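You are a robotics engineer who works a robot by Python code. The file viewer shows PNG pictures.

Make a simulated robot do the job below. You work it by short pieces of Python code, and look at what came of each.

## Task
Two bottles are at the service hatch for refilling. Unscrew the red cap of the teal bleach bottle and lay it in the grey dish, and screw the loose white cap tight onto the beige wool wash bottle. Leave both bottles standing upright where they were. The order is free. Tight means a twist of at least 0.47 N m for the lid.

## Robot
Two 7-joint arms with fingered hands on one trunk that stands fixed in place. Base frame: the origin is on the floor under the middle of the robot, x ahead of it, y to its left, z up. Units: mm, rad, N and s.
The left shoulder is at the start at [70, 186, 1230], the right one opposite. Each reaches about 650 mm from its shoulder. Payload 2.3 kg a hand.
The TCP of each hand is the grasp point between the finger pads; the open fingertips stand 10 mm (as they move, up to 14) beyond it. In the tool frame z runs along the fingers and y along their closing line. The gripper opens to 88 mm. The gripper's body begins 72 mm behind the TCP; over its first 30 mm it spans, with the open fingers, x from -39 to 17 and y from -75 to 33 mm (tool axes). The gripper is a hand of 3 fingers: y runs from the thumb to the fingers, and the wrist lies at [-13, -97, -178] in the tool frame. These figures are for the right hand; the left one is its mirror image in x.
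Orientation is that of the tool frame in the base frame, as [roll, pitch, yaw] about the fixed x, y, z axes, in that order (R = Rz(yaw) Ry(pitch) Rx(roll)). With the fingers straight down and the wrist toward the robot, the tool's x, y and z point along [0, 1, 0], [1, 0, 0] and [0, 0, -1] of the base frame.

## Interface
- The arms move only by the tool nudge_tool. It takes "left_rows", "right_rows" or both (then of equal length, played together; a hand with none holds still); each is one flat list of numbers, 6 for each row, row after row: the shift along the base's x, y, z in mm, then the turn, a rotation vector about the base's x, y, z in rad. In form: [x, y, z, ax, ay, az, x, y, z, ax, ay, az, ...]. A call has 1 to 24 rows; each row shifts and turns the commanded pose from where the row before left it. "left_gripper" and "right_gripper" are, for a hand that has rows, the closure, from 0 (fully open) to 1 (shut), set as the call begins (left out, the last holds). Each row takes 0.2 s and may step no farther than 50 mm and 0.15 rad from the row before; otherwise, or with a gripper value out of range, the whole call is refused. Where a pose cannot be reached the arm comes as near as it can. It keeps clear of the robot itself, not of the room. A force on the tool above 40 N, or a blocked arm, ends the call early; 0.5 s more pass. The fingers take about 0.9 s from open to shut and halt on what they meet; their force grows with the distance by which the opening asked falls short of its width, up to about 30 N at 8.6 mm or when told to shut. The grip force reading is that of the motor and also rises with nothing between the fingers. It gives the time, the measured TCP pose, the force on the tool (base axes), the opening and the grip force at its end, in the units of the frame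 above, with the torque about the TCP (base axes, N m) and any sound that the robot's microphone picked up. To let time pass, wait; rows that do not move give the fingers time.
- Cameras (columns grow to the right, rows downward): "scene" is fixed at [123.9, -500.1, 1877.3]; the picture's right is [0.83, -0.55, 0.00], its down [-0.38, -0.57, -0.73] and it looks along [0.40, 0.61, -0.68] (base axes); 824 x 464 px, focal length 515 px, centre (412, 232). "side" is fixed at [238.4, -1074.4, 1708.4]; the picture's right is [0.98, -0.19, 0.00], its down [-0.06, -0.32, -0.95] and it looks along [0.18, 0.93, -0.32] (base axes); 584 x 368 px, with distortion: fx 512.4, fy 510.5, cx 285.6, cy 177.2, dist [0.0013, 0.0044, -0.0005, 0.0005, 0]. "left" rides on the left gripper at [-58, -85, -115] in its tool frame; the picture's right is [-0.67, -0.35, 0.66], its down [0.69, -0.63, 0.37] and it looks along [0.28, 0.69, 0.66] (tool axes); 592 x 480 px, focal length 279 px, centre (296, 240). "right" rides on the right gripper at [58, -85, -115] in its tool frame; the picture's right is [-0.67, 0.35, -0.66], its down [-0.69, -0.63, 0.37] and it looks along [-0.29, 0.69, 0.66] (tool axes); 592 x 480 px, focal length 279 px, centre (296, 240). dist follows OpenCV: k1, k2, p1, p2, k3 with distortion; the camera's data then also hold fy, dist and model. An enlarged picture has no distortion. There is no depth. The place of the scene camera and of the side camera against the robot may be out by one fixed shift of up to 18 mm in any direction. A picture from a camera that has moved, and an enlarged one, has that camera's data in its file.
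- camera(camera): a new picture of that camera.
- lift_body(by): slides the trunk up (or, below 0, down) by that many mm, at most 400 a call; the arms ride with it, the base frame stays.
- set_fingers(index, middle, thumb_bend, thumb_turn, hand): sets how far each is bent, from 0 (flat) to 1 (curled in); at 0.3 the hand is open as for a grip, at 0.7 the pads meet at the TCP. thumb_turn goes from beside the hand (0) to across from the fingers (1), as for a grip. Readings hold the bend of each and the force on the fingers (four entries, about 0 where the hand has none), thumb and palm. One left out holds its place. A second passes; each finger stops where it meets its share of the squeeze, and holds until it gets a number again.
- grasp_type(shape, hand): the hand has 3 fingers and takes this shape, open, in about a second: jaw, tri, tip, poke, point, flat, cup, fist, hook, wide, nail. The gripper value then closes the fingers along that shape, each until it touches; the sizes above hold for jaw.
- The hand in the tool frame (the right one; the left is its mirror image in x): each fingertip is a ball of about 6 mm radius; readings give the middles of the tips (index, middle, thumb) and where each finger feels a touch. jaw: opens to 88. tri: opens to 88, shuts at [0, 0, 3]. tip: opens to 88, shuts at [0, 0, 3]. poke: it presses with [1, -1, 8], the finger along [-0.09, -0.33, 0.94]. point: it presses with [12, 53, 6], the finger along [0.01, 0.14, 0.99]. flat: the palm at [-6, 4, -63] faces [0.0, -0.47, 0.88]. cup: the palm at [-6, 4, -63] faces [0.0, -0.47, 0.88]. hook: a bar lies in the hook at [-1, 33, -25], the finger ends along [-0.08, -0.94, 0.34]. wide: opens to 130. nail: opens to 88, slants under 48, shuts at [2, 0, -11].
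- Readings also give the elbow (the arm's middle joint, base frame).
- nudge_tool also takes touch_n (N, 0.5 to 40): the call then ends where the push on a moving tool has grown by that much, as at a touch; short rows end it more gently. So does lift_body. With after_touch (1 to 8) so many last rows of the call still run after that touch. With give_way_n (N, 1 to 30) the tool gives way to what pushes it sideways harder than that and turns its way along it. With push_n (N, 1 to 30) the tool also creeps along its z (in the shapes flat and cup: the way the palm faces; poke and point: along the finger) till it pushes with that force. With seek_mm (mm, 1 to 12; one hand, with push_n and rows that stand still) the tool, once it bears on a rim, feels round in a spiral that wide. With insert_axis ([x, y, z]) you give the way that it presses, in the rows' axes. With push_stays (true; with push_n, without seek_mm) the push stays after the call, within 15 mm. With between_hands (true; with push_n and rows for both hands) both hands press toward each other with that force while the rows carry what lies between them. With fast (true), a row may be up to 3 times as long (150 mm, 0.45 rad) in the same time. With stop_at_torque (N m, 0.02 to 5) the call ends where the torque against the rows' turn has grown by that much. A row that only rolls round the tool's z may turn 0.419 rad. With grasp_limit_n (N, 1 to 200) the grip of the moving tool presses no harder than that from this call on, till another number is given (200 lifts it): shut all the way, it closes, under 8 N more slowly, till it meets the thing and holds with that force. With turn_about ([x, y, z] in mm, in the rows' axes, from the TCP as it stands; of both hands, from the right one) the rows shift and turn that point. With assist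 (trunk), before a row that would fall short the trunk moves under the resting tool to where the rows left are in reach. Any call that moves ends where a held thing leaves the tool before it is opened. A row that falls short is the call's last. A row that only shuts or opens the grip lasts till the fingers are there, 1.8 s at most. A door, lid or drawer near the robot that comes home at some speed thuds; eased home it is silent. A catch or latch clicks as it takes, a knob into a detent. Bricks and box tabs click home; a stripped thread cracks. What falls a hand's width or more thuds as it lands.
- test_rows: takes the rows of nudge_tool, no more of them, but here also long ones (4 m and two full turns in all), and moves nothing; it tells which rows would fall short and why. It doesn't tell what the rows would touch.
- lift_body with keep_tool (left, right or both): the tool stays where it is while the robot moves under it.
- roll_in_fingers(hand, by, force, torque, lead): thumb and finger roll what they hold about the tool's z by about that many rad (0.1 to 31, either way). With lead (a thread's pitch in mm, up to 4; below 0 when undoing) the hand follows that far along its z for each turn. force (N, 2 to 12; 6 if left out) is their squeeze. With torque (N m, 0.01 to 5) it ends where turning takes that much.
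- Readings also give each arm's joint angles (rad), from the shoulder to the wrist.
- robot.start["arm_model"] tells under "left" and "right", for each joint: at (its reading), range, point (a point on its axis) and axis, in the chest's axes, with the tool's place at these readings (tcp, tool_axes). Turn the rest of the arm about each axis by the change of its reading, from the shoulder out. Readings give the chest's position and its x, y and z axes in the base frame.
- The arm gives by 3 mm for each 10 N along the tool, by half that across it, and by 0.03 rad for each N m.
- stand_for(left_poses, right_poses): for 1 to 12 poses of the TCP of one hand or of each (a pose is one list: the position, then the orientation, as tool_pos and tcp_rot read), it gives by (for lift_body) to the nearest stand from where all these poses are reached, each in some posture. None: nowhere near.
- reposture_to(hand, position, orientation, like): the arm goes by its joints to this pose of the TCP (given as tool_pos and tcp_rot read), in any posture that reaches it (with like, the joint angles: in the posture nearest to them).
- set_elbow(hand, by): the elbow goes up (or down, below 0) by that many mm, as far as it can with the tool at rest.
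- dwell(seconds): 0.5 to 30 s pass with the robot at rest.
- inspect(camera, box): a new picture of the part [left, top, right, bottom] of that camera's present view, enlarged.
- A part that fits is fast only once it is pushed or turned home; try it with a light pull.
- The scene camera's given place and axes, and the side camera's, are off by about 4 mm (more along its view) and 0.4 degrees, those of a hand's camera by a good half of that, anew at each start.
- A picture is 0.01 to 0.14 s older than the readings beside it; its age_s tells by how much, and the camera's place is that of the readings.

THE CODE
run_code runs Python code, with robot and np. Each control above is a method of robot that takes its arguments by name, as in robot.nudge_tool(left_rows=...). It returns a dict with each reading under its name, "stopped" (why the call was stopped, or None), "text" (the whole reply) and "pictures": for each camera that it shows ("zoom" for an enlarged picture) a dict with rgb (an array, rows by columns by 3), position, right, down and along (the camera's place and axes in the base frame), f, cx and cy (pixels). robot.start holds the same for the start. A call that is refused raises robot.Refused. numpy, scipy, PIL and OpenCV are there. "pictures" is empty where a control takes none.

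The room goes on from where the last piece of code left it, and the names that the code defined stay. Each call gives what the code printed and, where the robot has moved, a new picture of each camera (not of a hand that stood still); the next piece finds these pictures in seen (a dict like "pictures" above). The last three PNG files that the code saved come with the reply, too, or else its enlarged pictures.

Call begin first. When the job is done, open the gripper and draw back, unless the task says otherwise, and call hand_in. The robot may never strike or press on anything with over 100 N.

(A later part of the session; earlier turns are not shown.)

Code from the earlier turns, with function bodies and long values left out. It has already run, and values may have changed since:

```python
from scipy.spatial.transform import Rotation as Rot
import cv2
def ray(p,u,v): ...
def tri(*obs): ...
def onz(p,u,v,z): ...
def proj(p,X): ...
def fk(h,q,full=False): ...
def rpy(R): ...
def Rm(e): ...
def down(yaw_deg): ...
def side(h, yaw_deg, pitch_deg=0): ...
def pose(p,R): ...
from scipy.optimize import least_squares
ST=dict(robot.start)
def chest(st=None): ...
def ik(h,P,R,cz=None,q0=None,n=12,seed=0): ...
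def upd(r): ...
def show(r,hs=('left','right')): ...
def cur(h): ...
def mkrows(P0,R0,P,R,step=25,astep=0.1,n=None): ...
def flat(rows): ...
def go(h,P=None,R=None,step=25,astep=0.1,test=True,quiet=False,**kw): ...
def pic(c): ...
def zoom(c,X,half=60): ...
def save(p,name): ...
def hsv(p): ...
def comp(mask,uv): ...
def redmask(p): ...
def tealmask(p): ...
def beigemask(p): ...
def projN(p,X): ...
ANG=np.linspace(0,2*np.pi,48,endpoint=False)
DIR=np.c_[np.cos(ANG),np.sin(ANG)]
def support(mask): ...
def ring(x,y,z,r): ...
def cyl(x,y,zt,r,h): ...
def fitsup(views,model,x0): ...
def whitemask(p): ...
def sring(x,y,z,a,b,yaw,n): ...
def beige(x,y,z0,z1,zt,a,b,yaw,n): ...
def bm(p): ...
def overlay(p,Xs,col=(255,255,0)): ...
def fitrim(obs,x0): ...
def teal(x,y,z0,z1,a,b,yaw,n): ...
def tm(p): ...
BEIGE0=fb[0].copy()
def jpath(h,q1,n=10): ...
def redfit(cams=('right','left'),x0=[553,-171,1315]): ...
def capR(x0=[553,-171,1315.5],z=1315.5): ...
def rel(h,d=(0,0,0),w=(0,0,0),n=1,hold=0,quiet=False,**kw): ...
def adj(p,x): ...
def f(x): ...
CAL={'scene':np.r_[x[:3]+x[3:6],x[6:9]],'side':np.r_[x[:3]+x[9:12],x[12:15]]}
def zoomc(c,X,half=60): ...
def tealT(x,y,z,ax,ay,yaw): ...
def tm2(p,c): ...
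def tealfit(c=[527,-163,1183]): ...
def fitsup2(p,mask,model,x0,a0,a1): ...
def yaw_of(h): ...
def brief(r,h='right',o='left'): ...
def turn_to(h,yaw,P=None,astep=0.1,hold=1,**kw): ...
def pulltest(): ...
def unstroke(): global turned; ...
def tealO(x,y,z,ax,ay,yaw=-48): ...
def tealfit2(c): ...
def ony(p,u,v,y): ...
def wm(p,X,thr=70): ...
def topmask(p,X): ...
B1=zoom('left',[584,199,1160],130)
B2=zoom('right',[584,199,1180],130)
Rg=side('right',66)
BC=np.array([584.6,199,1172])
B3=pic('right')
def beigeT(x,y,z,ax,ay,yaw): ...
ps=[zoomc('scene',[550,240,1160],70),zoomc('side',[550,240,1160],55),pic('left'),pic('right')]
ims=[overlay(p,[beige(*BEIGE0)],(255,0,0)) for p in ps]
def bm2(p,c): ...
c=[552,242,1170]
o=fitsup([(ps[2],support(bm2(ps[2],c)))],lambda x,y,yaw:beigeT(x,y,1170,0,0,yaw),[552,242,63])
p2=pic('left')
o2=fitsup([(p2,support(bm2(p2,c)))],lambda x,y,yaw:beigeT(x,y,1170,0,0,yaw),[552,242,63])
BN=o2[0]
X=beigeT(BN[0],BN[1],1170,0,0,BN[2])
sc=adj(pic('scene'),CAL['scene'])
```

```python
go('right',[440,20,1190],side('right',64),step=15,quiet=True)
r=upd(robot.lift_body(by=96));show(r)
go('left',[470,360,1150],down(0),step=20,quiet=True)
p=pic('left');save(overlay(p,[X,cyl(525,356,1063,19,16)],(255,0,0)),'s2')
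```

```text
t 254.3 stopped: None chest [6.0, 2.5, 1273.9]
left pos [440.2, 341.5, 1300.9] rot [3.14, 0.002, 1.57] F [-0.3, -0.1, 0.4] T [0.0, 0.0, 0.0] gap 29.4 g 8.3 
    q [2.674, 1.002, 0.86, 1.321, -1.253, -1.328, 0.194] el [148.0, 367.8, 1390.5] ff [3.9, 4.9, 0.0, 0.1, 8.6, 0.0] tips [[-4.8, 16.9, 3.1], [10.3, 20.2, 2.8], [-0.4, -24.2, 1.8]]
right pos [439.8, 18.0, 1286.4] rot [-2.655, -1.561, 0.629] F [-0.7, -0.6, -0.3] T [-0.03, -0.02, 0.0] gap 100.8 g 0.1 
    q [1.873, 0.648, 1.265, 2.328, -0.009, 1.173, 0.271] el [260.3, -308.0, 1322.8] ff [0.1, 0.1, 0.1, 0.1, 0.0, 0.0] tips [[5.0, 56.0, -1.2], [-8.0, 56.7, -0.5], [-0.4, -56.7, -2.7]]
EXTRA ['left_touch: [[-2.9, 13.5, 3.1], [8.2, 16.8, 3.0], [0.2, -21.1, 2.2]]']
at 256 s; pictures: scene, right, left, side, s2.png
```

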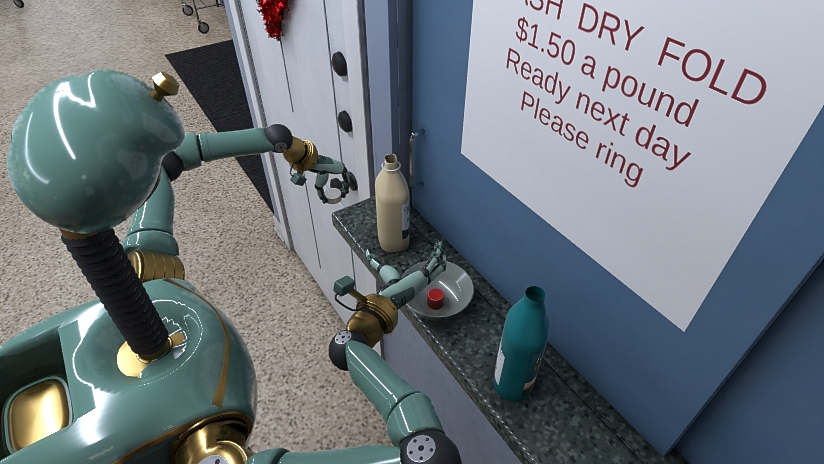

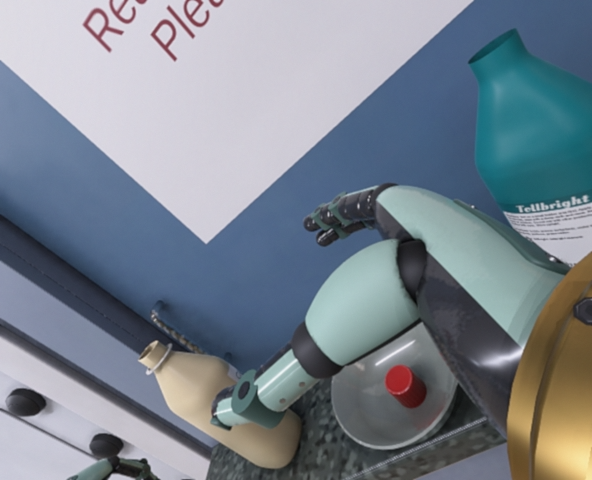

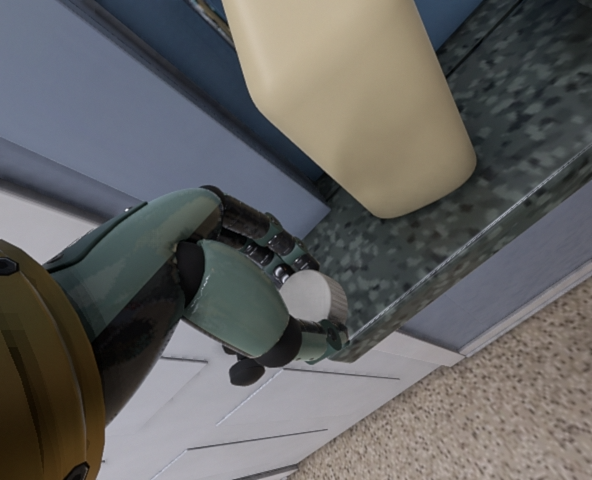

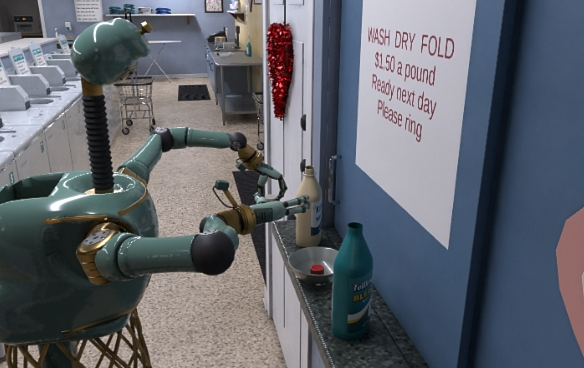

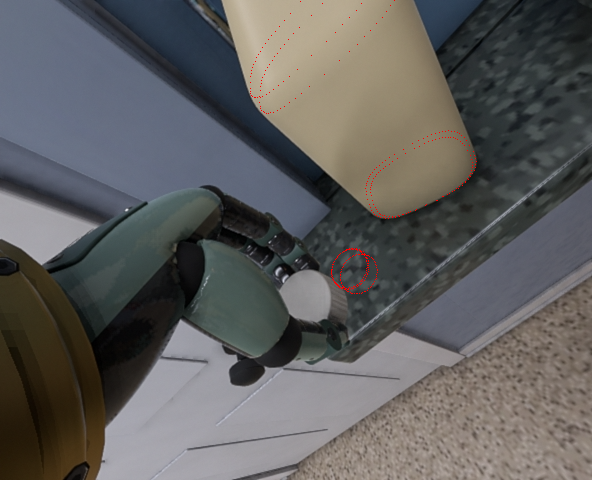

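```python
go('left',[526,360,1075],down(0),step=10,touch_n=3,quiet=True)
r=rel('left',(0,0,-20),n=20,touch_n=2.5)
WPOS=cur('left')[0].copy()
if r['stopped']:
    r=rel('left',n=3,left_gripper=0.33)
    r=rel('left',(0,0,35),n=5,quiet=True)
    go('left',[480,350,1200],down(0),step=15,quiet=True)
    go('left',[460,280,1320],down(0),step=20)
```

```text
t 265.9 stopped: stopped in row 20 (left hand): the force on the tool changed by as much as was asked; the commanded pose now lies on the row's line, as far along as the tool got chest [6.9, 2.1, 1274.4]
left pos [526.2, 360.5, 1058.1] rot [3.14, 0.002, 1.57] F [-0.8, -0.3, 0.6] T [0.04, 0.0, 0.05] gap 27.5 g 10.1 
    q [1.878, 0.901, 0.778, 1.08, -1.138, -0.546, 0.03] el [224.0, 352.4, 1303.9] ff [5.9, 6.0, 0.1, 0.1, 9.9, 0.0] tips [[-3.2, 15.7, 3.4], [9.4, 19.9, 3.3], [-0.5, -25.1, 2.8]]
EXTRA ['left_touch: [[-2.0, 12.8, 3.8], [8.3, 16.5, 3.3], [1.0, -20.9, 2.9]]', "left joints allow a turn about the tool's z of: [0.349, 0.0]", "stopped in row 20 (left hand): the force on the tool changed by as much as was asked; the commanded pose now lies on the row's line, as far along as the tool got"]
t 267.4 stopped: None chest [7.4, 2.5, 1274.4]
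left pos [526.4, 360.7, 1057.7] rot [3.14, 0.002, 1.57] F [0.0, 1.4, 2.0] T [-0.01, -0.02, -0.02] gap 60.9 g 0.1 
    q [1.878, 0.901, 0.777, 1.082, -1.14, -0.545, 0.033] el [220.9, 352.1, 1306.6] ff [0.0, 0.1, 0.0, 0.1, 0.0, 0.0] tips [[-5.3, 34.7, 4.6], [9.1, 34.5, 2.8], [0.7, -37.6, 3.5]]
EXTRA ["left joints allow a turn about the tool's z of: [0.349, 0.0]"]
t 273.7 stopped: None chest [5.3, 1.3, 1274.7]
left pos [459.4, 279.9, 1320.0] rot [3.141, 0.002, 1.57] F [0.9, -0.6, -0.4] T [-0.04, -0.02, -0.03] gap 61.4 g 0.1 
    q [2.69, 0.777, 0.77, 1.306, -1.11, -1.243, 0.316] el [162.5, 335.4, 1421.4] ff [0.0, 0.0, 0.1, 0.0, 0.0, 0.0] tips [[-5.7, 35.3, 4.3], [8.5, 36.3, 3.2], [0.7, -37.6, 3.5]]
EXTRA ["left joints allow a turn about the tool's z of: [0.873, -1.571]"]
at 274 s; pictures: scene, left, side
```

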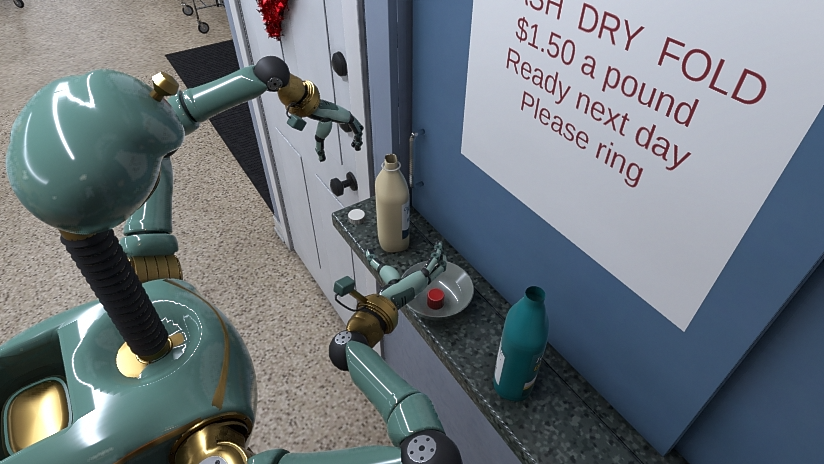

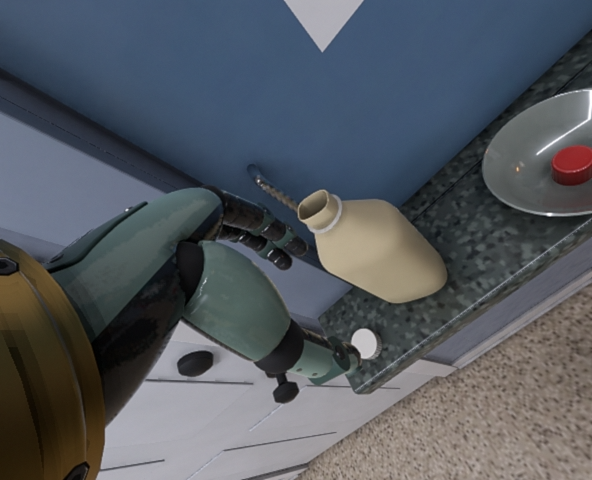

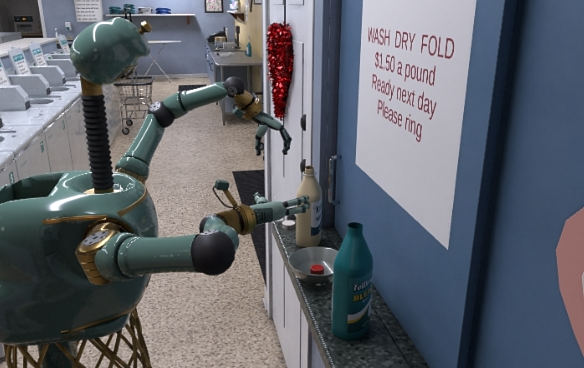

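```python
N1=zoom('left',[558,261,1265],45)
print('handle top',tri((ps[0],495,5),(ps[1],379,24),(ps[2],197,40)),'bottom',tri((ps[0],493,170),(ps[1],373,176),(B1,143,262)))
def neckX(x,y,z,yaw,a=17,b=12.7): return sring(x,y,z,a,b,yaw,3)
save(overlay(N1,[neckX(558,260.8,1275.5,65),ring(558,260.8,1258,19)],(255,0,0)),'n1')
for yaw in (-10,0,10):
    print(yaw,ik('left',[558,260,1274],down(yaw),q0=ST['left_joint angles'])[0])
```

```text
handle top (array([ 627.7,  288.6, 1289.6]), [1.4, 5.3, 4.0]) bottom (array([ 626.1,  287.3, 1156.8]), [0.5, 0.8, 0.5])
-10 (np.float64(0.5), np.float64(0.19), array([ 2.06,  0.32,  1.  ,  0.22, -0.88, -1.31, -0.31]), array([ 275.,  241., 1367.]), array([ 464.,  289., 1452.]))
0 (np.float64(0.0), np.float64(0.51), array([ 2.17,  0.41,  0.9 ,  0.54, -0.98, -1.19,  0.04]), array([ 260.,  261., 1384.]), array([ 461.,  273., 1452.]))
10 (np.float64(0.0), np.float64(0.6), array([ 2.21,  0.39,  0.82,  0.63, -1.04, -1.17,  0.29]), array([ 257.,  258., 1391.]), array([ 460.,  256., 1452.]))
at 274 s; pictures: n1.png
```

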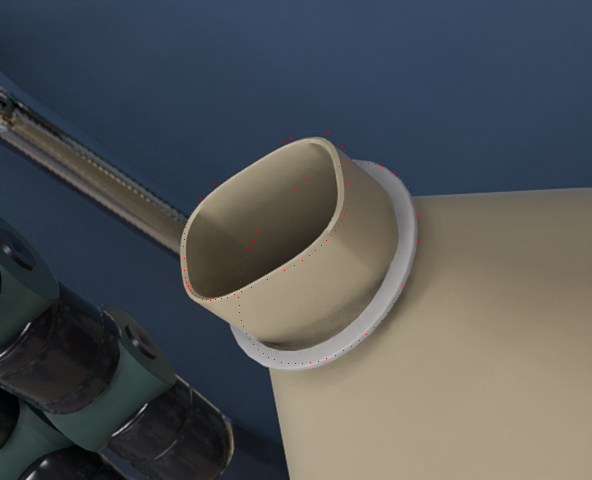

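```python
r=rel('left',n=2,left_gripper=0.4,quiet=True)
go('left',[515,208,1310],down(3),step=15,quiet=True)
go('left',[557,208,1270],down(3),step=10,quiet=True)
p=pic('left');o=fitsup([(p,support(bm2(p,[558,261,1170])))],lambda x,y:beigeT(x,y,1170,0,0,66),[558,261]);print(o)
Nn=zoomc('scene',[558,250,1265],30);save(overlay(Nn,[neckX(558,260.8,1275.5,65)],(255,0,0)),'n1')
```

```text
(array([558.3, 259.6]), array([26.59]))
at 279 s; pictures: scene, left, side, n1.png
```

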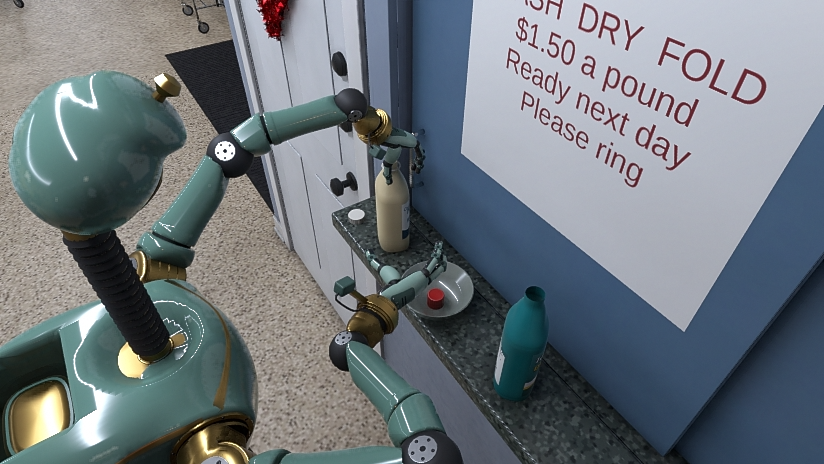

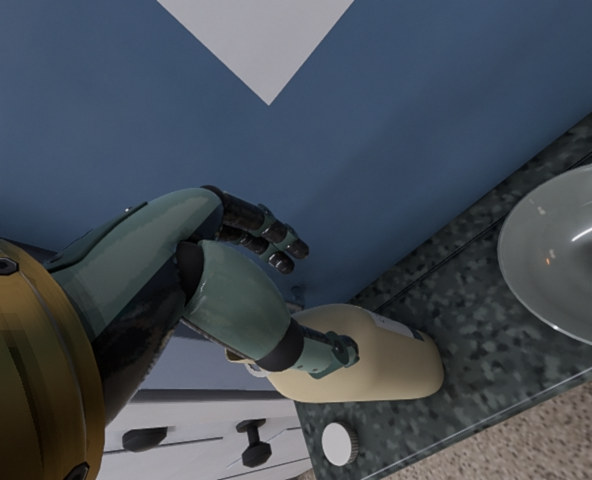

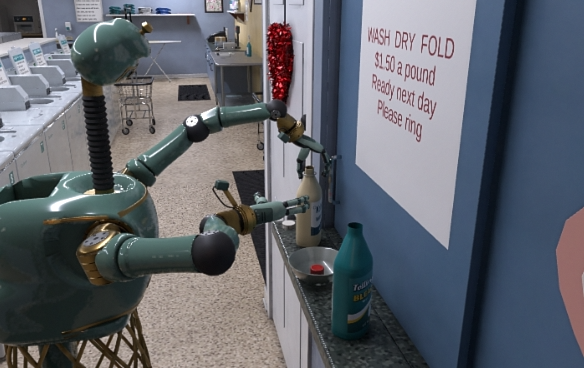

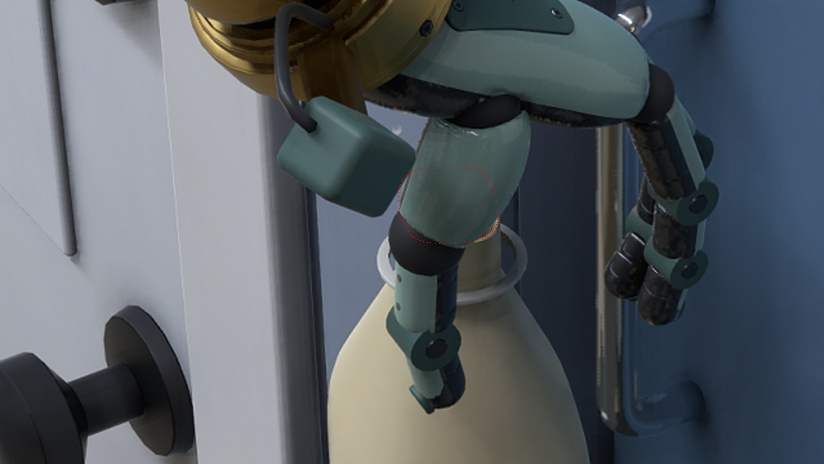

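```python
r=go('left',[557.5,259.5,1268],down(3),step=5,touch_n=2.5)
Nn=zoomc('side',[558,260,1265],25);save(Nn,'n1')
if not r['stopped']:
    r=rel('left',n=8,left_gripper=1,grasp_limit_n=5)
    Nn=zoomc('side',[558,260,1265],25);save(Nn,'n2')
```

```text
t 282.6 stopped: None chest [7.0, -0.2, 1274.0]
left pos [555.7, 259.9, 1268.9] rot [-3.142, -0.002, 1.626] F [0.4, 0.6, 0.5] T [-0.03, 0.01, 0.0] gap 53.8 g 0.1 
    q [2.25, 0.463, 0.82, 0.749, -1.009, -1.122, 0.192] el [246.5, 276.5, 1396.3] ff [0.1, 0.0, 0.1, 0.0, 0.0, 0.1] tips [[-5.2, 31.9, 4.1], [9.3, 32.7, 2.8], [0.4, -32.6, 2.5]]
EXTRA ["left joints allow a turn about the tool's z of: [0.175, -0.698]"]
t 285.7 stopped: None chest [7.2, -0.1, 1273.9]
left pos [556.2, 260.2, 1268.7] rot [3.14, -0.002, 1.626] F [1.1, 0.4, -0.9] T [0.01, -0.02, 0.0] gap 22.0 g 4.6 
    q [2.25, 0.463, 0.82, 0.747, -1.007, -1.122, 0.19] el [246.5, 276.5, 1396.3] ff [3.7, 0.6, 0.0, 0.0, 4.3, 0.1] tips [[-4.9, 14.8, 3.3], [9.1, 18.8, 2.7], [-0.2, -18.5, 2.5]]
EXTRA ['left_touch: [[-4.3, 10.8, 4.0], [9.1, 14.1, 2.3], [-0.7, -13.5, 1.6]]', "left joints allow a turn about the tool's z of: [0.175, -0.698]"]
at 286 s; pictures: scene, left, side, n1.png, n2.png
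```

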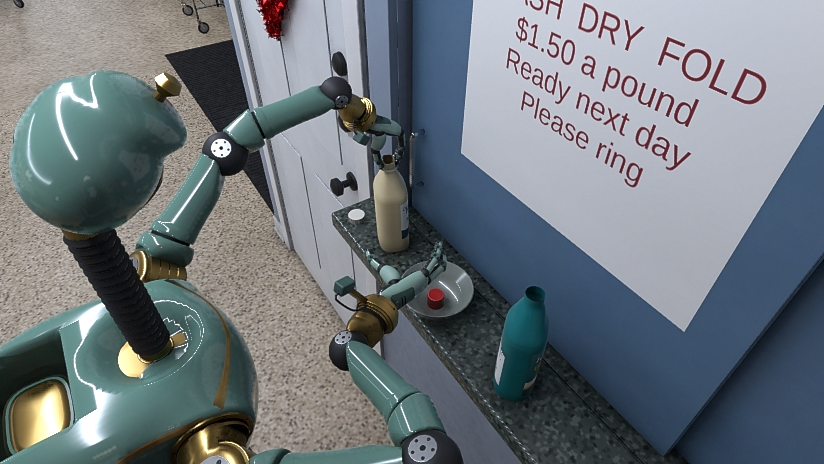

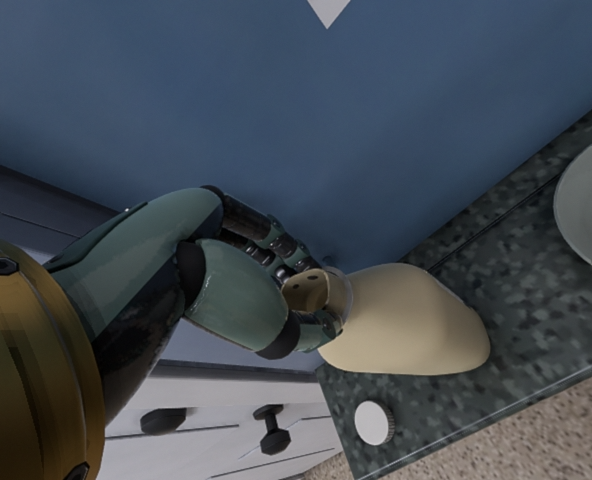

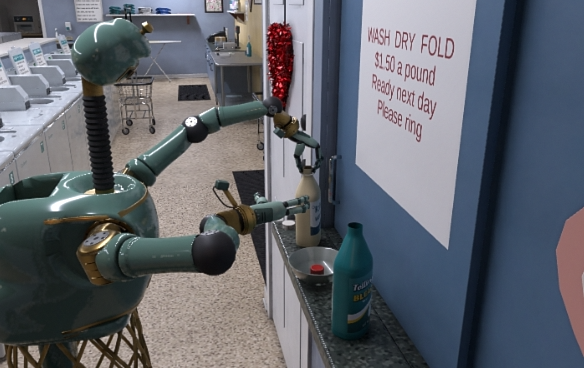

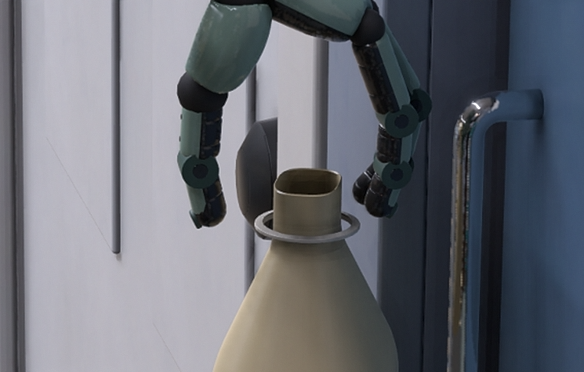

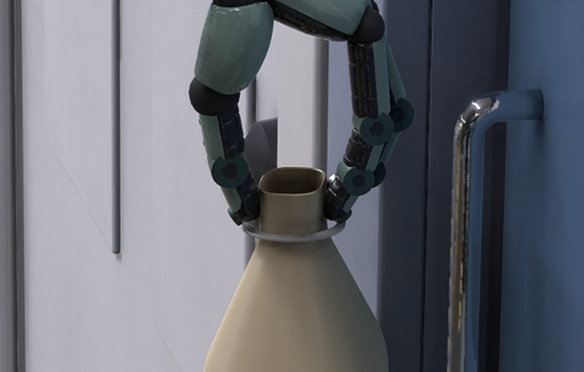

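```python
r=rel('left',(4,0,0),n=2,hold=1,quiet=True)
r=rel('left',n=8,left_gripper=1,grasp_limit_n=26)
r=rel('left',(-2,0,9),n=6,hold=4)
Nn=zoomc('side',[558,260,1265],25);save(Nn,'n1')
Nn=zoomc('scene',[558,260,1160],65);save(overlay(Nn,[beigeT(558,260.8,1170,0,0,65)],(255,0,0)),'n2')
```

```text
t 288.4 stopped: None chest [8.1, 1.8, 1274.1]
left pos [560.1, 261.2, 1268.1] rot [-3.138, -0.003, 1.627] F [0.1, -0.1, 0.7] T [-0.01, -0.01, 0.0] gap 17.8 g 18.0 
    q [2.224, 0.438, 0.831, 0.682, -0.995, -1.138, 0.161] el [250.8, 270.5, 1392.9] ff [12.4, 5.6, 0.0, 0.0, 15.8, 0.0] tips [[-7.2, 12.7, 4.7], [9.4, 17.6, 3.1], [0.2, -15.9, 2.0]]
EXTRA ['left_touch: [[-6.1, 10.1, 3.7], [7.9, 13.5, 2.8], [-0.5, -13.0, 3.2]]', "left joints allow a turn about the tool's z of: [0.175, -0.698]"]
t 291.2 stopped: None chest [8.3, 1.9, 1274.1]
left pos [557.4, 261.1, 1278.0] rot [-3.14, -0.006, 1.625] F [-0.3, 1.2, -3.4] T [0.05, -0.05, 0.02] gap 16.6 g 25.5 
    q [2.239, 0.429, 0.831, 0.665, -0.986, -1.164, 0.15] el [248.9, 265.8, 1394.9] ff [15.2, 7.2, 0.1, 0.0, 23.2, 0.0] tips [[-7.2, 12.4, 3.6], [8.2, 15.4, 3.7], [0.2, -16.2, 1.7]]
EXTRA ['left_touch: [[-5.6, 9.6, 2.9], [9.2, 13.3, 2.4], [-1.5, -13.6, 1.9]]', "left joints allow a turn about the tool's z of: [0.175, -0.698]"]
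at 291 s; pictures: scene, left, side, n1.png, n2.png
```

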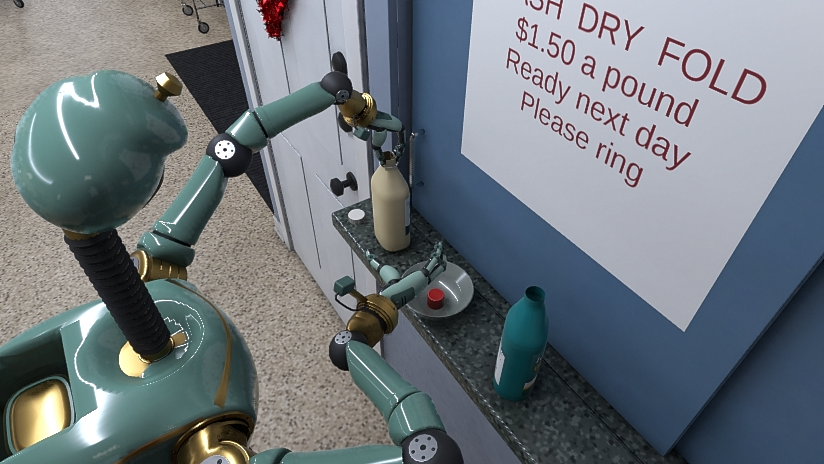

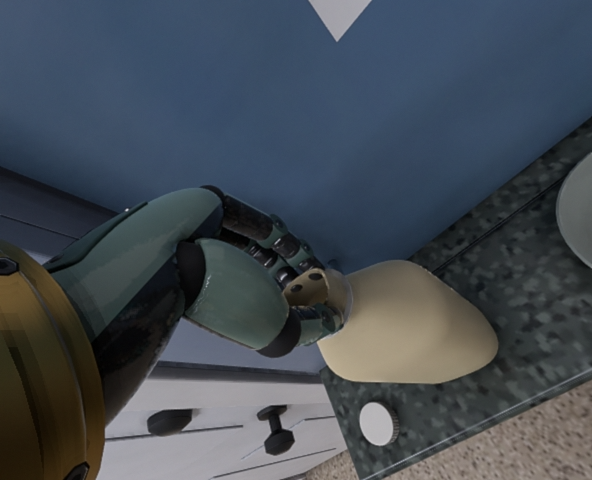

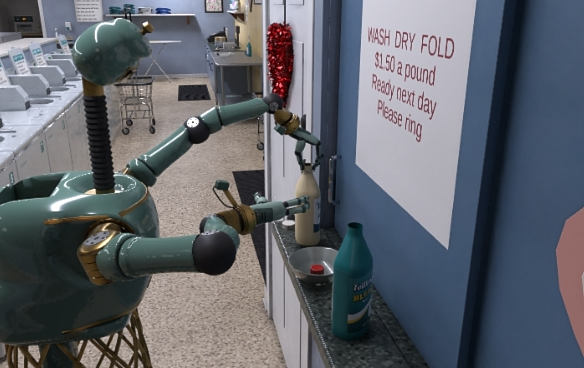

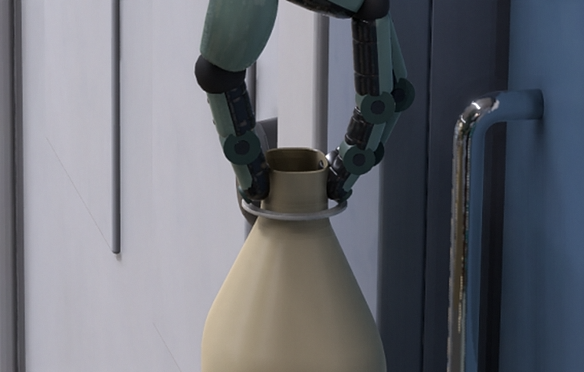

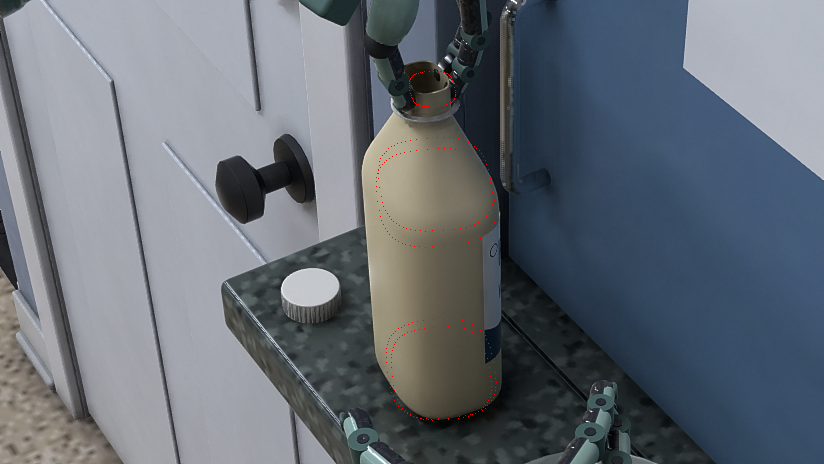

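```python
def beigefit(c,cams=('scene','left'),yaw0=70,tilt=True):
    P=[];vs=[]
    for k in cams:
        p=zoomc(k,c,65) if k in CAL else pic(k);P.append(p)
        m=beigemask(p);mm=comp(m,proj(p,np.array(c)+[0,0,20]))|comp(m,proj(p,np.array(c)+[0,0,-60]))
        vs.append((p,support(mm)))
    def mod(x,y,z,ax,ay,yaw):
        X=beigeT(x,y,z,ax,ay,yaw);N=(ring(0,0,1256,13)-[0,0,1170])@Rot.from_rotvec(np.radians([ax,ay,0])).as_matrix().T+[x,y,z]
        return np.r_[X[:288],N]
    o=fitsup(vs,mod,list(c)+[0,0,yaw0]);print('beige',o[0].tolist(),o[1])
    ims=[overlay(p,[beigeT(*o[0])],(255,0,0)) for p in P]
    h=max(i.shape[0] for i in ims);save(np.hstack([np.pad(i,((0,h-i.shape[0]),(0,0),(0,0))) for i in ims]),'fitb')
    return o[0]
o=beigefit([557,261,1178],yaw0=85)
r=rel('left',(-25,-62,0),n=12,hold=1)
r=rel('left',(0,0,0),(0,0,np.radians(-20)),n=8,hold=4)
o=beigefit([532,199,1178],yaw0=66)
```

```text
beige [544.0, 254.3, 1176.9, 5.6, -5.6, 70.6] [4.93 4.91]
t 294.8 stopped: None chest [8.2, 1.4, 1274.2]
left pos [532.8, 198.2, 1277.3] rot [-3.14, -0.004, 1.625] F [0.7, 0.3, -3.2] T [0.0, 0.04, -0.01] gap 17.0 g 25.6 
    q [2.386, 0.442, 0.827, 1.07, -1.105, -1.1, 0.501] el [228.9, 268.3, 1416.5] ff [20.1, 6.6, 0.0, 0.0, 22.9, 0.0] tips [[0.1, 12.4, 3.4], [8.6, 14.3, 2.2], [-2.5, -16.0, 2.3]]
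EXTRA ['left_touch: [[0.8, 11.3, 3.9], [6.7, 12.2, 1.4], [-1.4, -12.9, 2.0]]', "left joints allow a turn about the tool's z of: [0.698, -0.873]"]
t 297.2 stopped: None chest [8.1, 1.6, 1274.2]
left pos [532.9, 198.2, 1278.6] rot [3.142, 0.001, 1.271] F [0.1, -0.6, -2.8] T [-0.03, 0.0, -0.04] gap 16.5 g 26.6 
    q [2.29, 0.517, 0.974, 0.948, -0.972, -1.131, 0.007] el [235.8, 283.6, 1398.4] ff [15.6, 7.2, 0.0, 0.0, 22.0, 0.0] tips [[-5.9, 9.3, 2.4], [8.2, 16.6, 2.5], [6.3, -15.0, 1.3]]
EXTRA ['left_touch: [[-4.4, 8.1, 3.1], [8.1, 13.8, 2.4], [5.3, -10.6, 2.1]]', "left joints allow a turn about the tool's z of: [0.349, -1.222]"]
beige [521.5, 203.2, 1175.6, 6.0, -3.0, 53.8] [6.52 5.7 ]
at 297 s; pictures: scene, left, side, fitb.png
```

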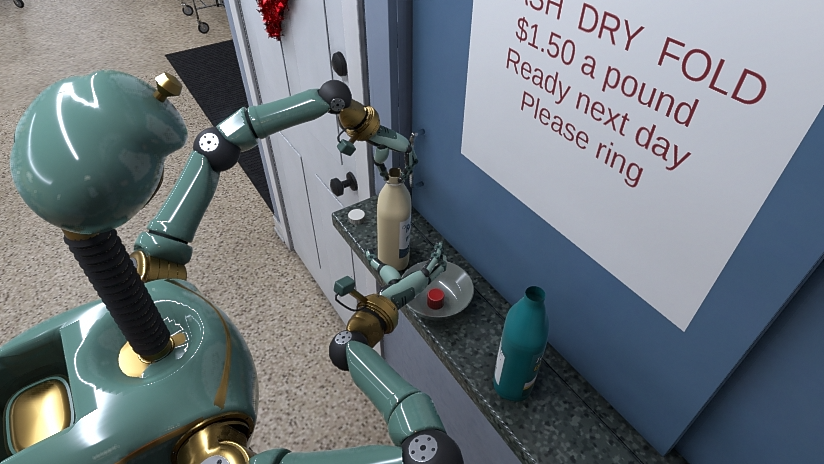

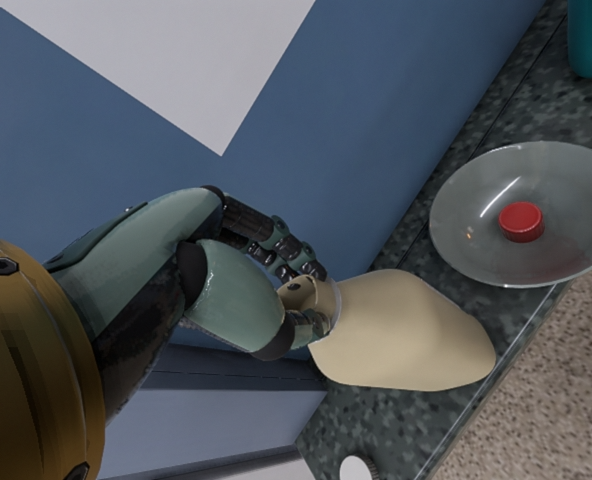

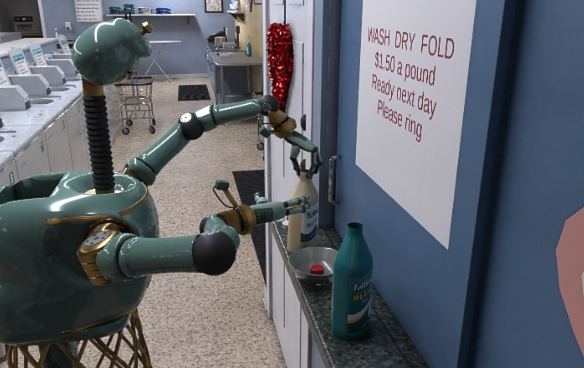

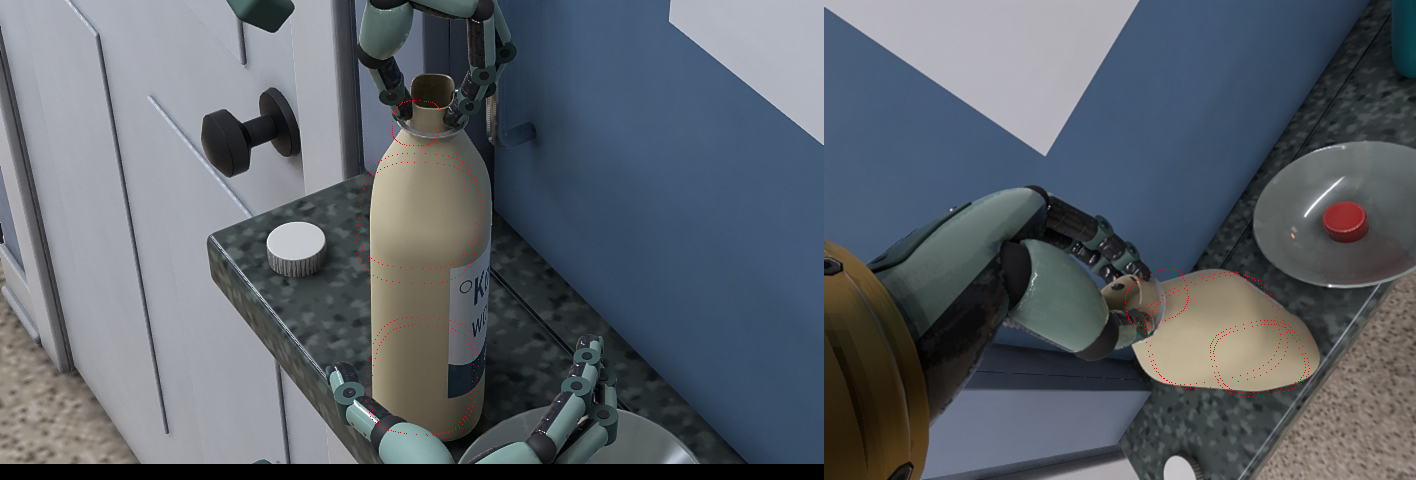

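```python
def beigefit(c,cams=('scene','left','side'),yaw0=60,fix=None):
    P=[];vs=[]
    for k in cams:
        p=zoomc(k,c,80 if k=='scene' else 55) if k in CAL else pic(k);P.append(p)
        m=beigemask(p);mm=0
        for dz in (20,-70,97): mm=mm|comp(m,proj(p,np.array(c)+[0,0,dz]))
        vs.append((p,support(mm)))
    def f(x):
        X=beigeT(*x) if fix is None else beigeT(x[0],x[1],1170,0,0,x[2]);o=[]
        for p,s in vs:
            dist=np.linalg.norm(X.mean(0)-np.array(p['position']))
            o.append(((projN(p,X)@DIR.T).max(0)-s)*dist/p['f'])
        return np.concatenate(o)
    s=least_squares(f,list(c)+[0,0,yaw0] if fix is None else [c[0],c[1],yaw0],loss='cauchy',f_scale=1.5)
    x=s.x if fix is None else np.array([s.x[0],s.x[1],1170,0,0,s.x[2]]);X=beigeT(*x)
    print('beige',np.round(x,1).tolist(),'med res',np.round(np.median(abs(s.fun.reshape(len(vs),-1)),1),1),'base',np.round(X[:72].mean(0),1),'minz',X[:72,2].min().round(1),'minx',X[:72,0].min().round(1),'neck',np.round(X[-72:].mean(0),1))
    ims=[overlay(p,[X],(255,0,0)) for p in P]
    ims=[i[:,int(i.shape[1]*.2):int(i.shape[1]*.85)] for i in ims]
    h=max(i.shape[0] for i in ims);save(np.hstack([np.pad(i,((0,h-i.shape[0]),(0,0),(0,0))) for i in ims]),'fitb')
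    return x
o=beigefit([527,199,1176],cams=('scene','left','side','right'))
r=upd(robot.dwell(seconds=1));show(r,('left',))
```

```text
beige [520.2, 193.6, 1179.3, 7.1, -3.2, 55.0] med res [4.5 6.4 3.1 2. ] base [ 527.   208.4 1060.5] minz 1054.5 minx 486.9 neck [ 514.4  180.6 1282.9]
t 298.2 stopped: None chest [6.6, -0.1, 1273.2]
left pos [530.9, 197.3, 1280.0] rot [3.142, 0.001, 1.271] F [0.2, -0.4, 0.2] T [0.03, -0.02, -0.03] gap 12.5 g 0.0 
    q [2.292, 0.515, 0.974, 0.942, -0.97, -1.134, 0.005] el [233.9, 280.9, 1403.4] ff [0.0, 0.1, 0.0, 0.0, 0.1, 0.1] tips [[-6.1, 2.4, 0.0], [9.9, 6.5, -0.9], [1.0, 0.9, -2.9]]
at 298 s; pictures: scene, left, side, fitb.png
```

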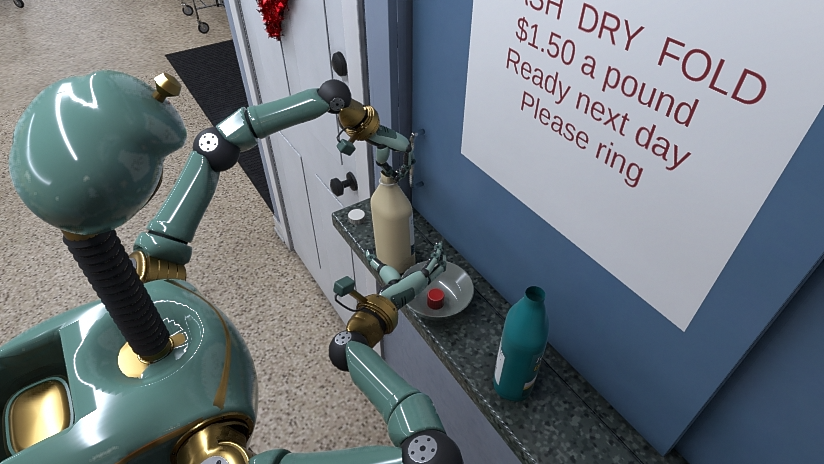

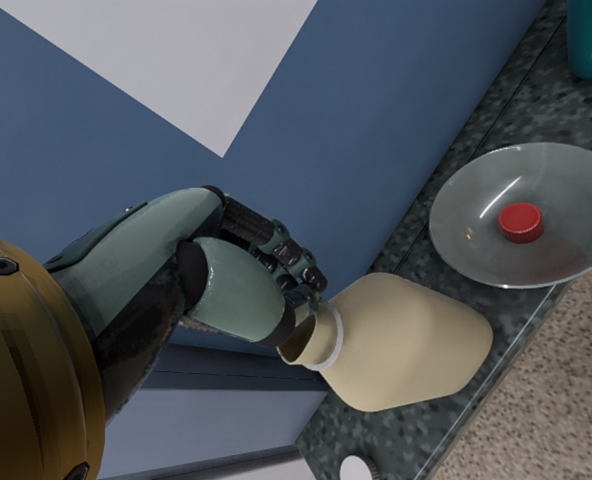

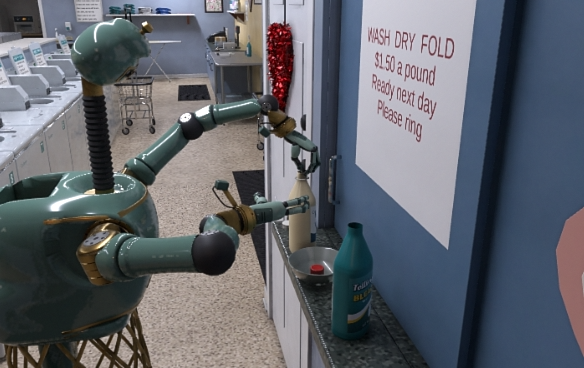

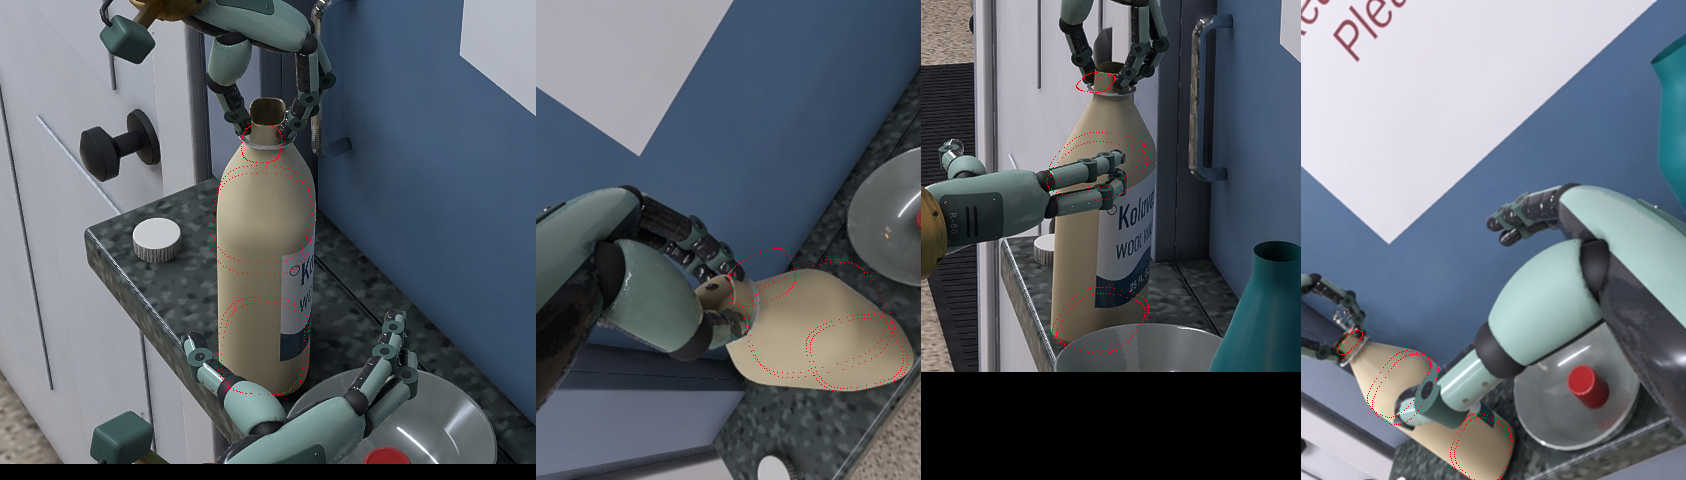

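```python
print(r['text'])
Q=[zoomc('scene',[527,205,1160],75),zoomc('side',[527,205,1160],55),pic('left'),pic('right')]
save(Q[0],'q0');save(Q[1],'q1');save(zoom('left',[527,205,1180],130),'q2')
```

```text
time: 298.2
left_tool_pos: [530.9, 197.3, 1280.0]
left_tcp_rot: [3.142, 0.001, 1.271]
left_wrist_force: [0.2, -0.4, 0.2]
left_mean force: [0.02, -0.02, -2.11]
left_ft_torque: [0.03, -0.02, -0.03]
left_finger_gap: 12.5
left_grasp_force: 0.0
left_shape: jaw
left_bend: [0.72, 0.71, 0.66, 1.0]
left_finger forces: [0.0, 0.1, 0.0, 0.0, 0.1, 0.1]
left_fingertips: [[-6.1, 2.4, 0.0], [9.9, 6.5, -0.9], [1.0, 0.9, -2.9]]
left_joint angles: [2.292, 0.515, 0.974, 0.942, -0.97, -1.134, 0.005]
left_elbow: [233.9, 280.9, 1403.4]
right_tool_pos: [438.6, 17.1, 1287.3]
right_tcp_rot: [-2.462, -1.564, 0.437]
right_wrist_force: [0.3, 0.5, -0.5]
right_mean force: [0.19, -0.05, 0.05]
right_ft_torque: [0.02, 0.04, 0.03]
right_finger_gap: 100.8
right_grasp_force: 0.1
right_shape: wide
right_bend: [0.26, 0.26, 0.03, 0.99]
right_finger forces: [0.0, 0.0, 0.0, 0.1, 0.0, 0.0]
right_fingertips: [[5.0, 56.0, -1.2], [-8.0, 56.7, -0.5], [-0.4, -56.7, -2.7]]
right_joint angles: [1.878, 0.648, 1.267, 2.339, -0.002, 1.183, 0.269]
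right_elbow: [259.2, -303.8, 1326.7]
trunk travel left (down, up): [-832.0, 8.0]
chest position: [6.6, -0.1, 1273.2]
chest axes: [[1.0, -0.0001, -0.0054], [0.0001, 1.0, -0.0004], [0.0054, 0.0004, 1.0]]
at 298 s; pictures: q0.png, q1.png, q2.png
```

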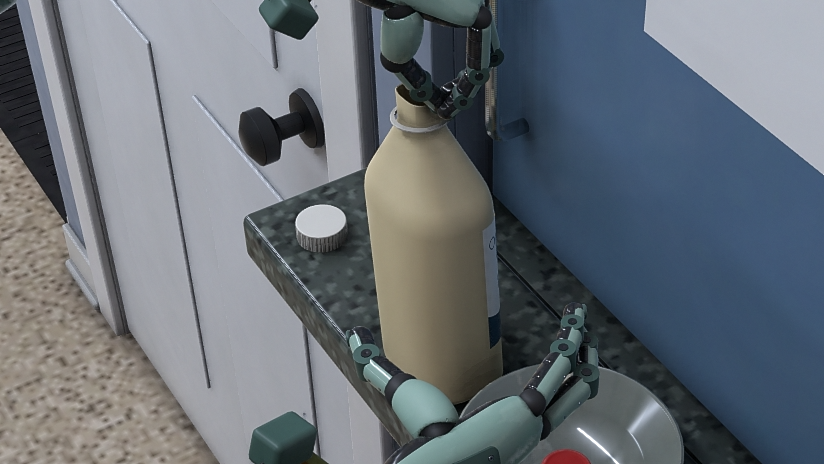

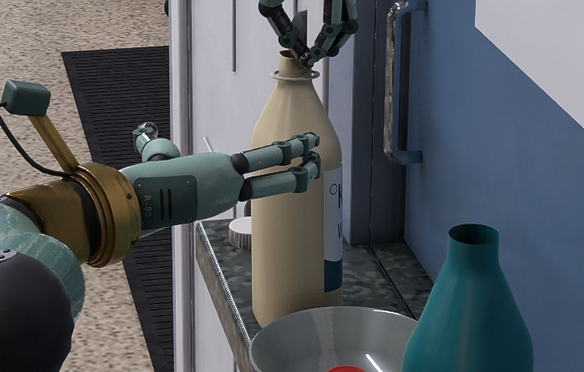

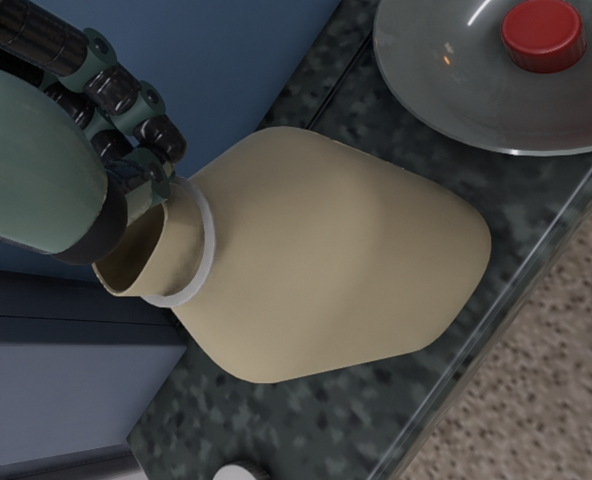

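```python
def sel_dirs(a0,a1): return ((np.degrees(ANG)-a0)%360)<=((a1-a0)%360)
def edgefit(obs,model,x0,prior=None):
    # obs: list of (picture, [(u,v),...]) points on the outline
    def f(x):
        X=model(*x);o=[]
        for p,pts in obs:
            uv=projN(p,X).astype('float32');hull=cv2.convexHull(uv)
            dist=np.linalg.norm(X.mean(0)-np.array(p['position']))
            o+=[cv2.pointPolygonTest(hull,(float(u),float(v)),True)*dist/p['f'] for u,v in pts]
        return np.array(o)
    s=least_squares(f,x0,loss='soft_l1',diff_step=None,x_scale=1.0,jac=lambda x:np.array([(f(x+0.2*e)-f(x-0.2*e))/0.4 for e in np.eye(len(x))]).T)
    return np.round(s.x,1),np.round(s.fun,1)
Q2=zoom('left',[527,205,1180],130)
body=lambda x,y,z,ax,ay,yaw: beigeT(x,y,z,ax,ay,yaw)[:288]
obs=[(Q[0],[(365,185),(372,250),(382,330),(495,220),(499,290),(502,355),(485,385)]),
     (Q[1],[(252,215),(253,260),(255,305),(341,170),(341,230),(340,290)]),
     (Q2,[(290,127),(350,147),(420,178),(470,204),(491,245),(470,300),(425,350),(350,366),(265,382)])]
o,res=edgefit(obs,body,[526,207,1170,0,0,85]);print(o,res)
o,res=edgefit(obs,lambda x,y,yaw:body(x,y,1169,0,0,yaw),[526,207,85]);print(o,res)
X=beigeT(o[0],o[1],1169,0,0,o[2]);print(X[:72,0].min())
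save(overlay(Q[0],[X,ring(o[0],o[1],1257,19.5)],(255,0,0)),'q0');save(overlay(Q[1],[X,ring(o[0],o[1],1257,19.5)],(255,0,0)),'q1');save(overlay(Q2,[X,ring(o[0],o[1],1257,19.5)],(255,0,0)),'q2')
```

```text
[ 5.256e+02  2.074e+02  1.179e+03 -6.400e+00  8.000e-01  8.870e+01] [ 0.6  0.3  0.8 -1.4 -1.4 -1.   0.   0.2  0.8  2.   1.1  0.8  1.4  0.6
 -0.9  0.8 -0.5  0.3 -0.7 -1.7 -1.1 -0.2]
[525.5 204.9  86.9] [ -2.9  -0.1   3.1   0.   -3.   -5.3   0.6  -0.4   0.5   2.3   1.3   0.3
   0.1   2.5   2.2  -6.5 -11.3  -5.7   0.4   1.    0.   -7.2]
493.5394869602615
at 298 s; pictures: q0.png, q1.png, q2.png
```

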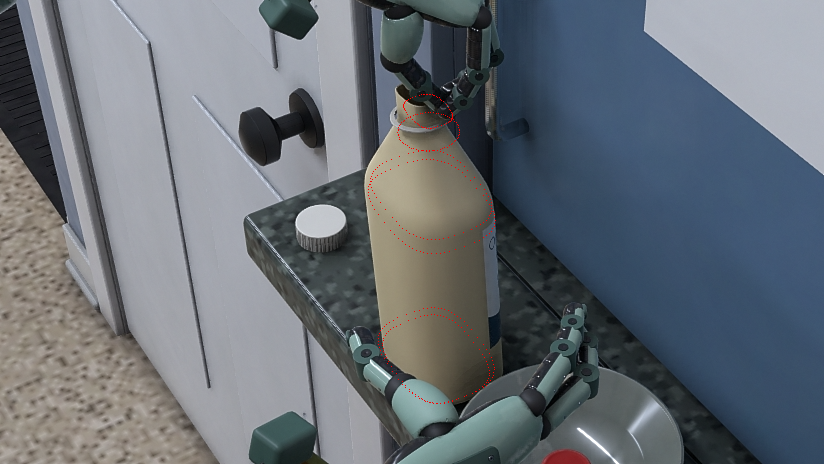

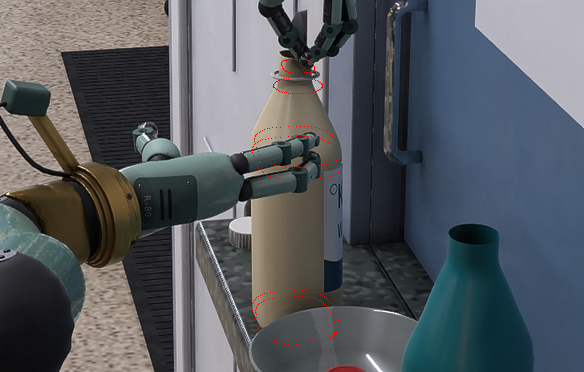

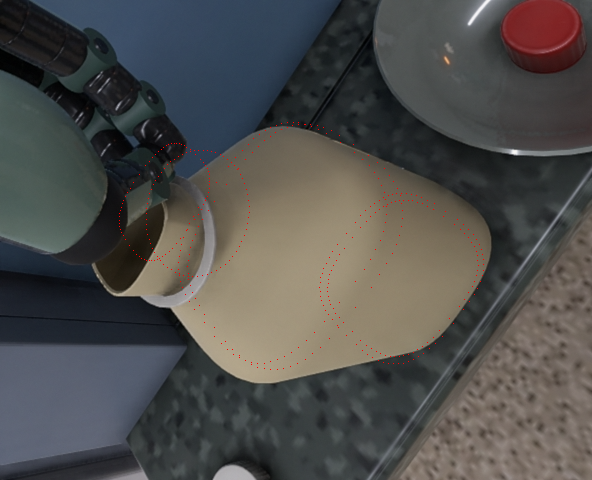

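```python
r=rel('left',(-1,-12,-1.5),n=12,hold=2)
Qa=zoom('left',[527,205,1180],130)
r=rel('left',(-1,-20,-1.5),n=16,hold=5)
Qb=zoom('left',[527,205,1180],130)
save(np.hstack([Qa['rgb'],Qb['rgb']]),'q2')
```

```text
t 299.0 stopped: stopped in row 2 (left hand): the held thing left the tool; the commanded pose is now the measured one chest [6.5, -0.2, 1273.1]
left pos [533.1, 197.3, 1278.6] rot [3.142, 0.001, 1.271] F [0.2, -0.8, 0.3] T [0.01, 0.0, -0.01] gap 0.0 g 19.2 
    q [2.286, 0.508, 0.974, 0.934, -0.967, -1.134, 0.002] el [238.8, 279.6, 1403.1] ff [0.2, 0.3, 0.0, 0.1, 0.1, 0.1] tips [[-5.0, 4.6, 4.5], [9.1, 3.8, 3.5], [0.0, -5.1, 2.9]]
EXTRA ['left_touch: [-, [8.1, -0.6, 4.3], -]', "left joints allow a turn about the tool's z of: [0.349, -1.222]", 'stopped in row 2 (left hand): the held thing left the tool; the commanded pose is now the measured one']
t 303.7 stopped: None chest [6.7, -0.1, 1273.1]
left pos [530.1, 178.3, 1277.7] rot [-3.14, 0.0, 1.271] F [-0.3, -0.2, 0.4] T [-0.03, 0.01, 0.03] gap 0.0 g 24.3 
    q [2.302, 0.482, 0.958, 0.988, -0.972, -1.103, 0.072] el [237.0, 275.9, 1403.9] ff [0.0, 0.1, 0.1, 0.0, 0.0, 0.0] tips [[-5.0, -4.4, -0.1], [8.0, -2.0, -1.6], [0.0, 11.6, -3.3]]
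EXTRA ["left joints allow a turn about the tool's z of: [0.349, -1.222]"]
at 304 s; pictures: scene, left, side, q2.png
```

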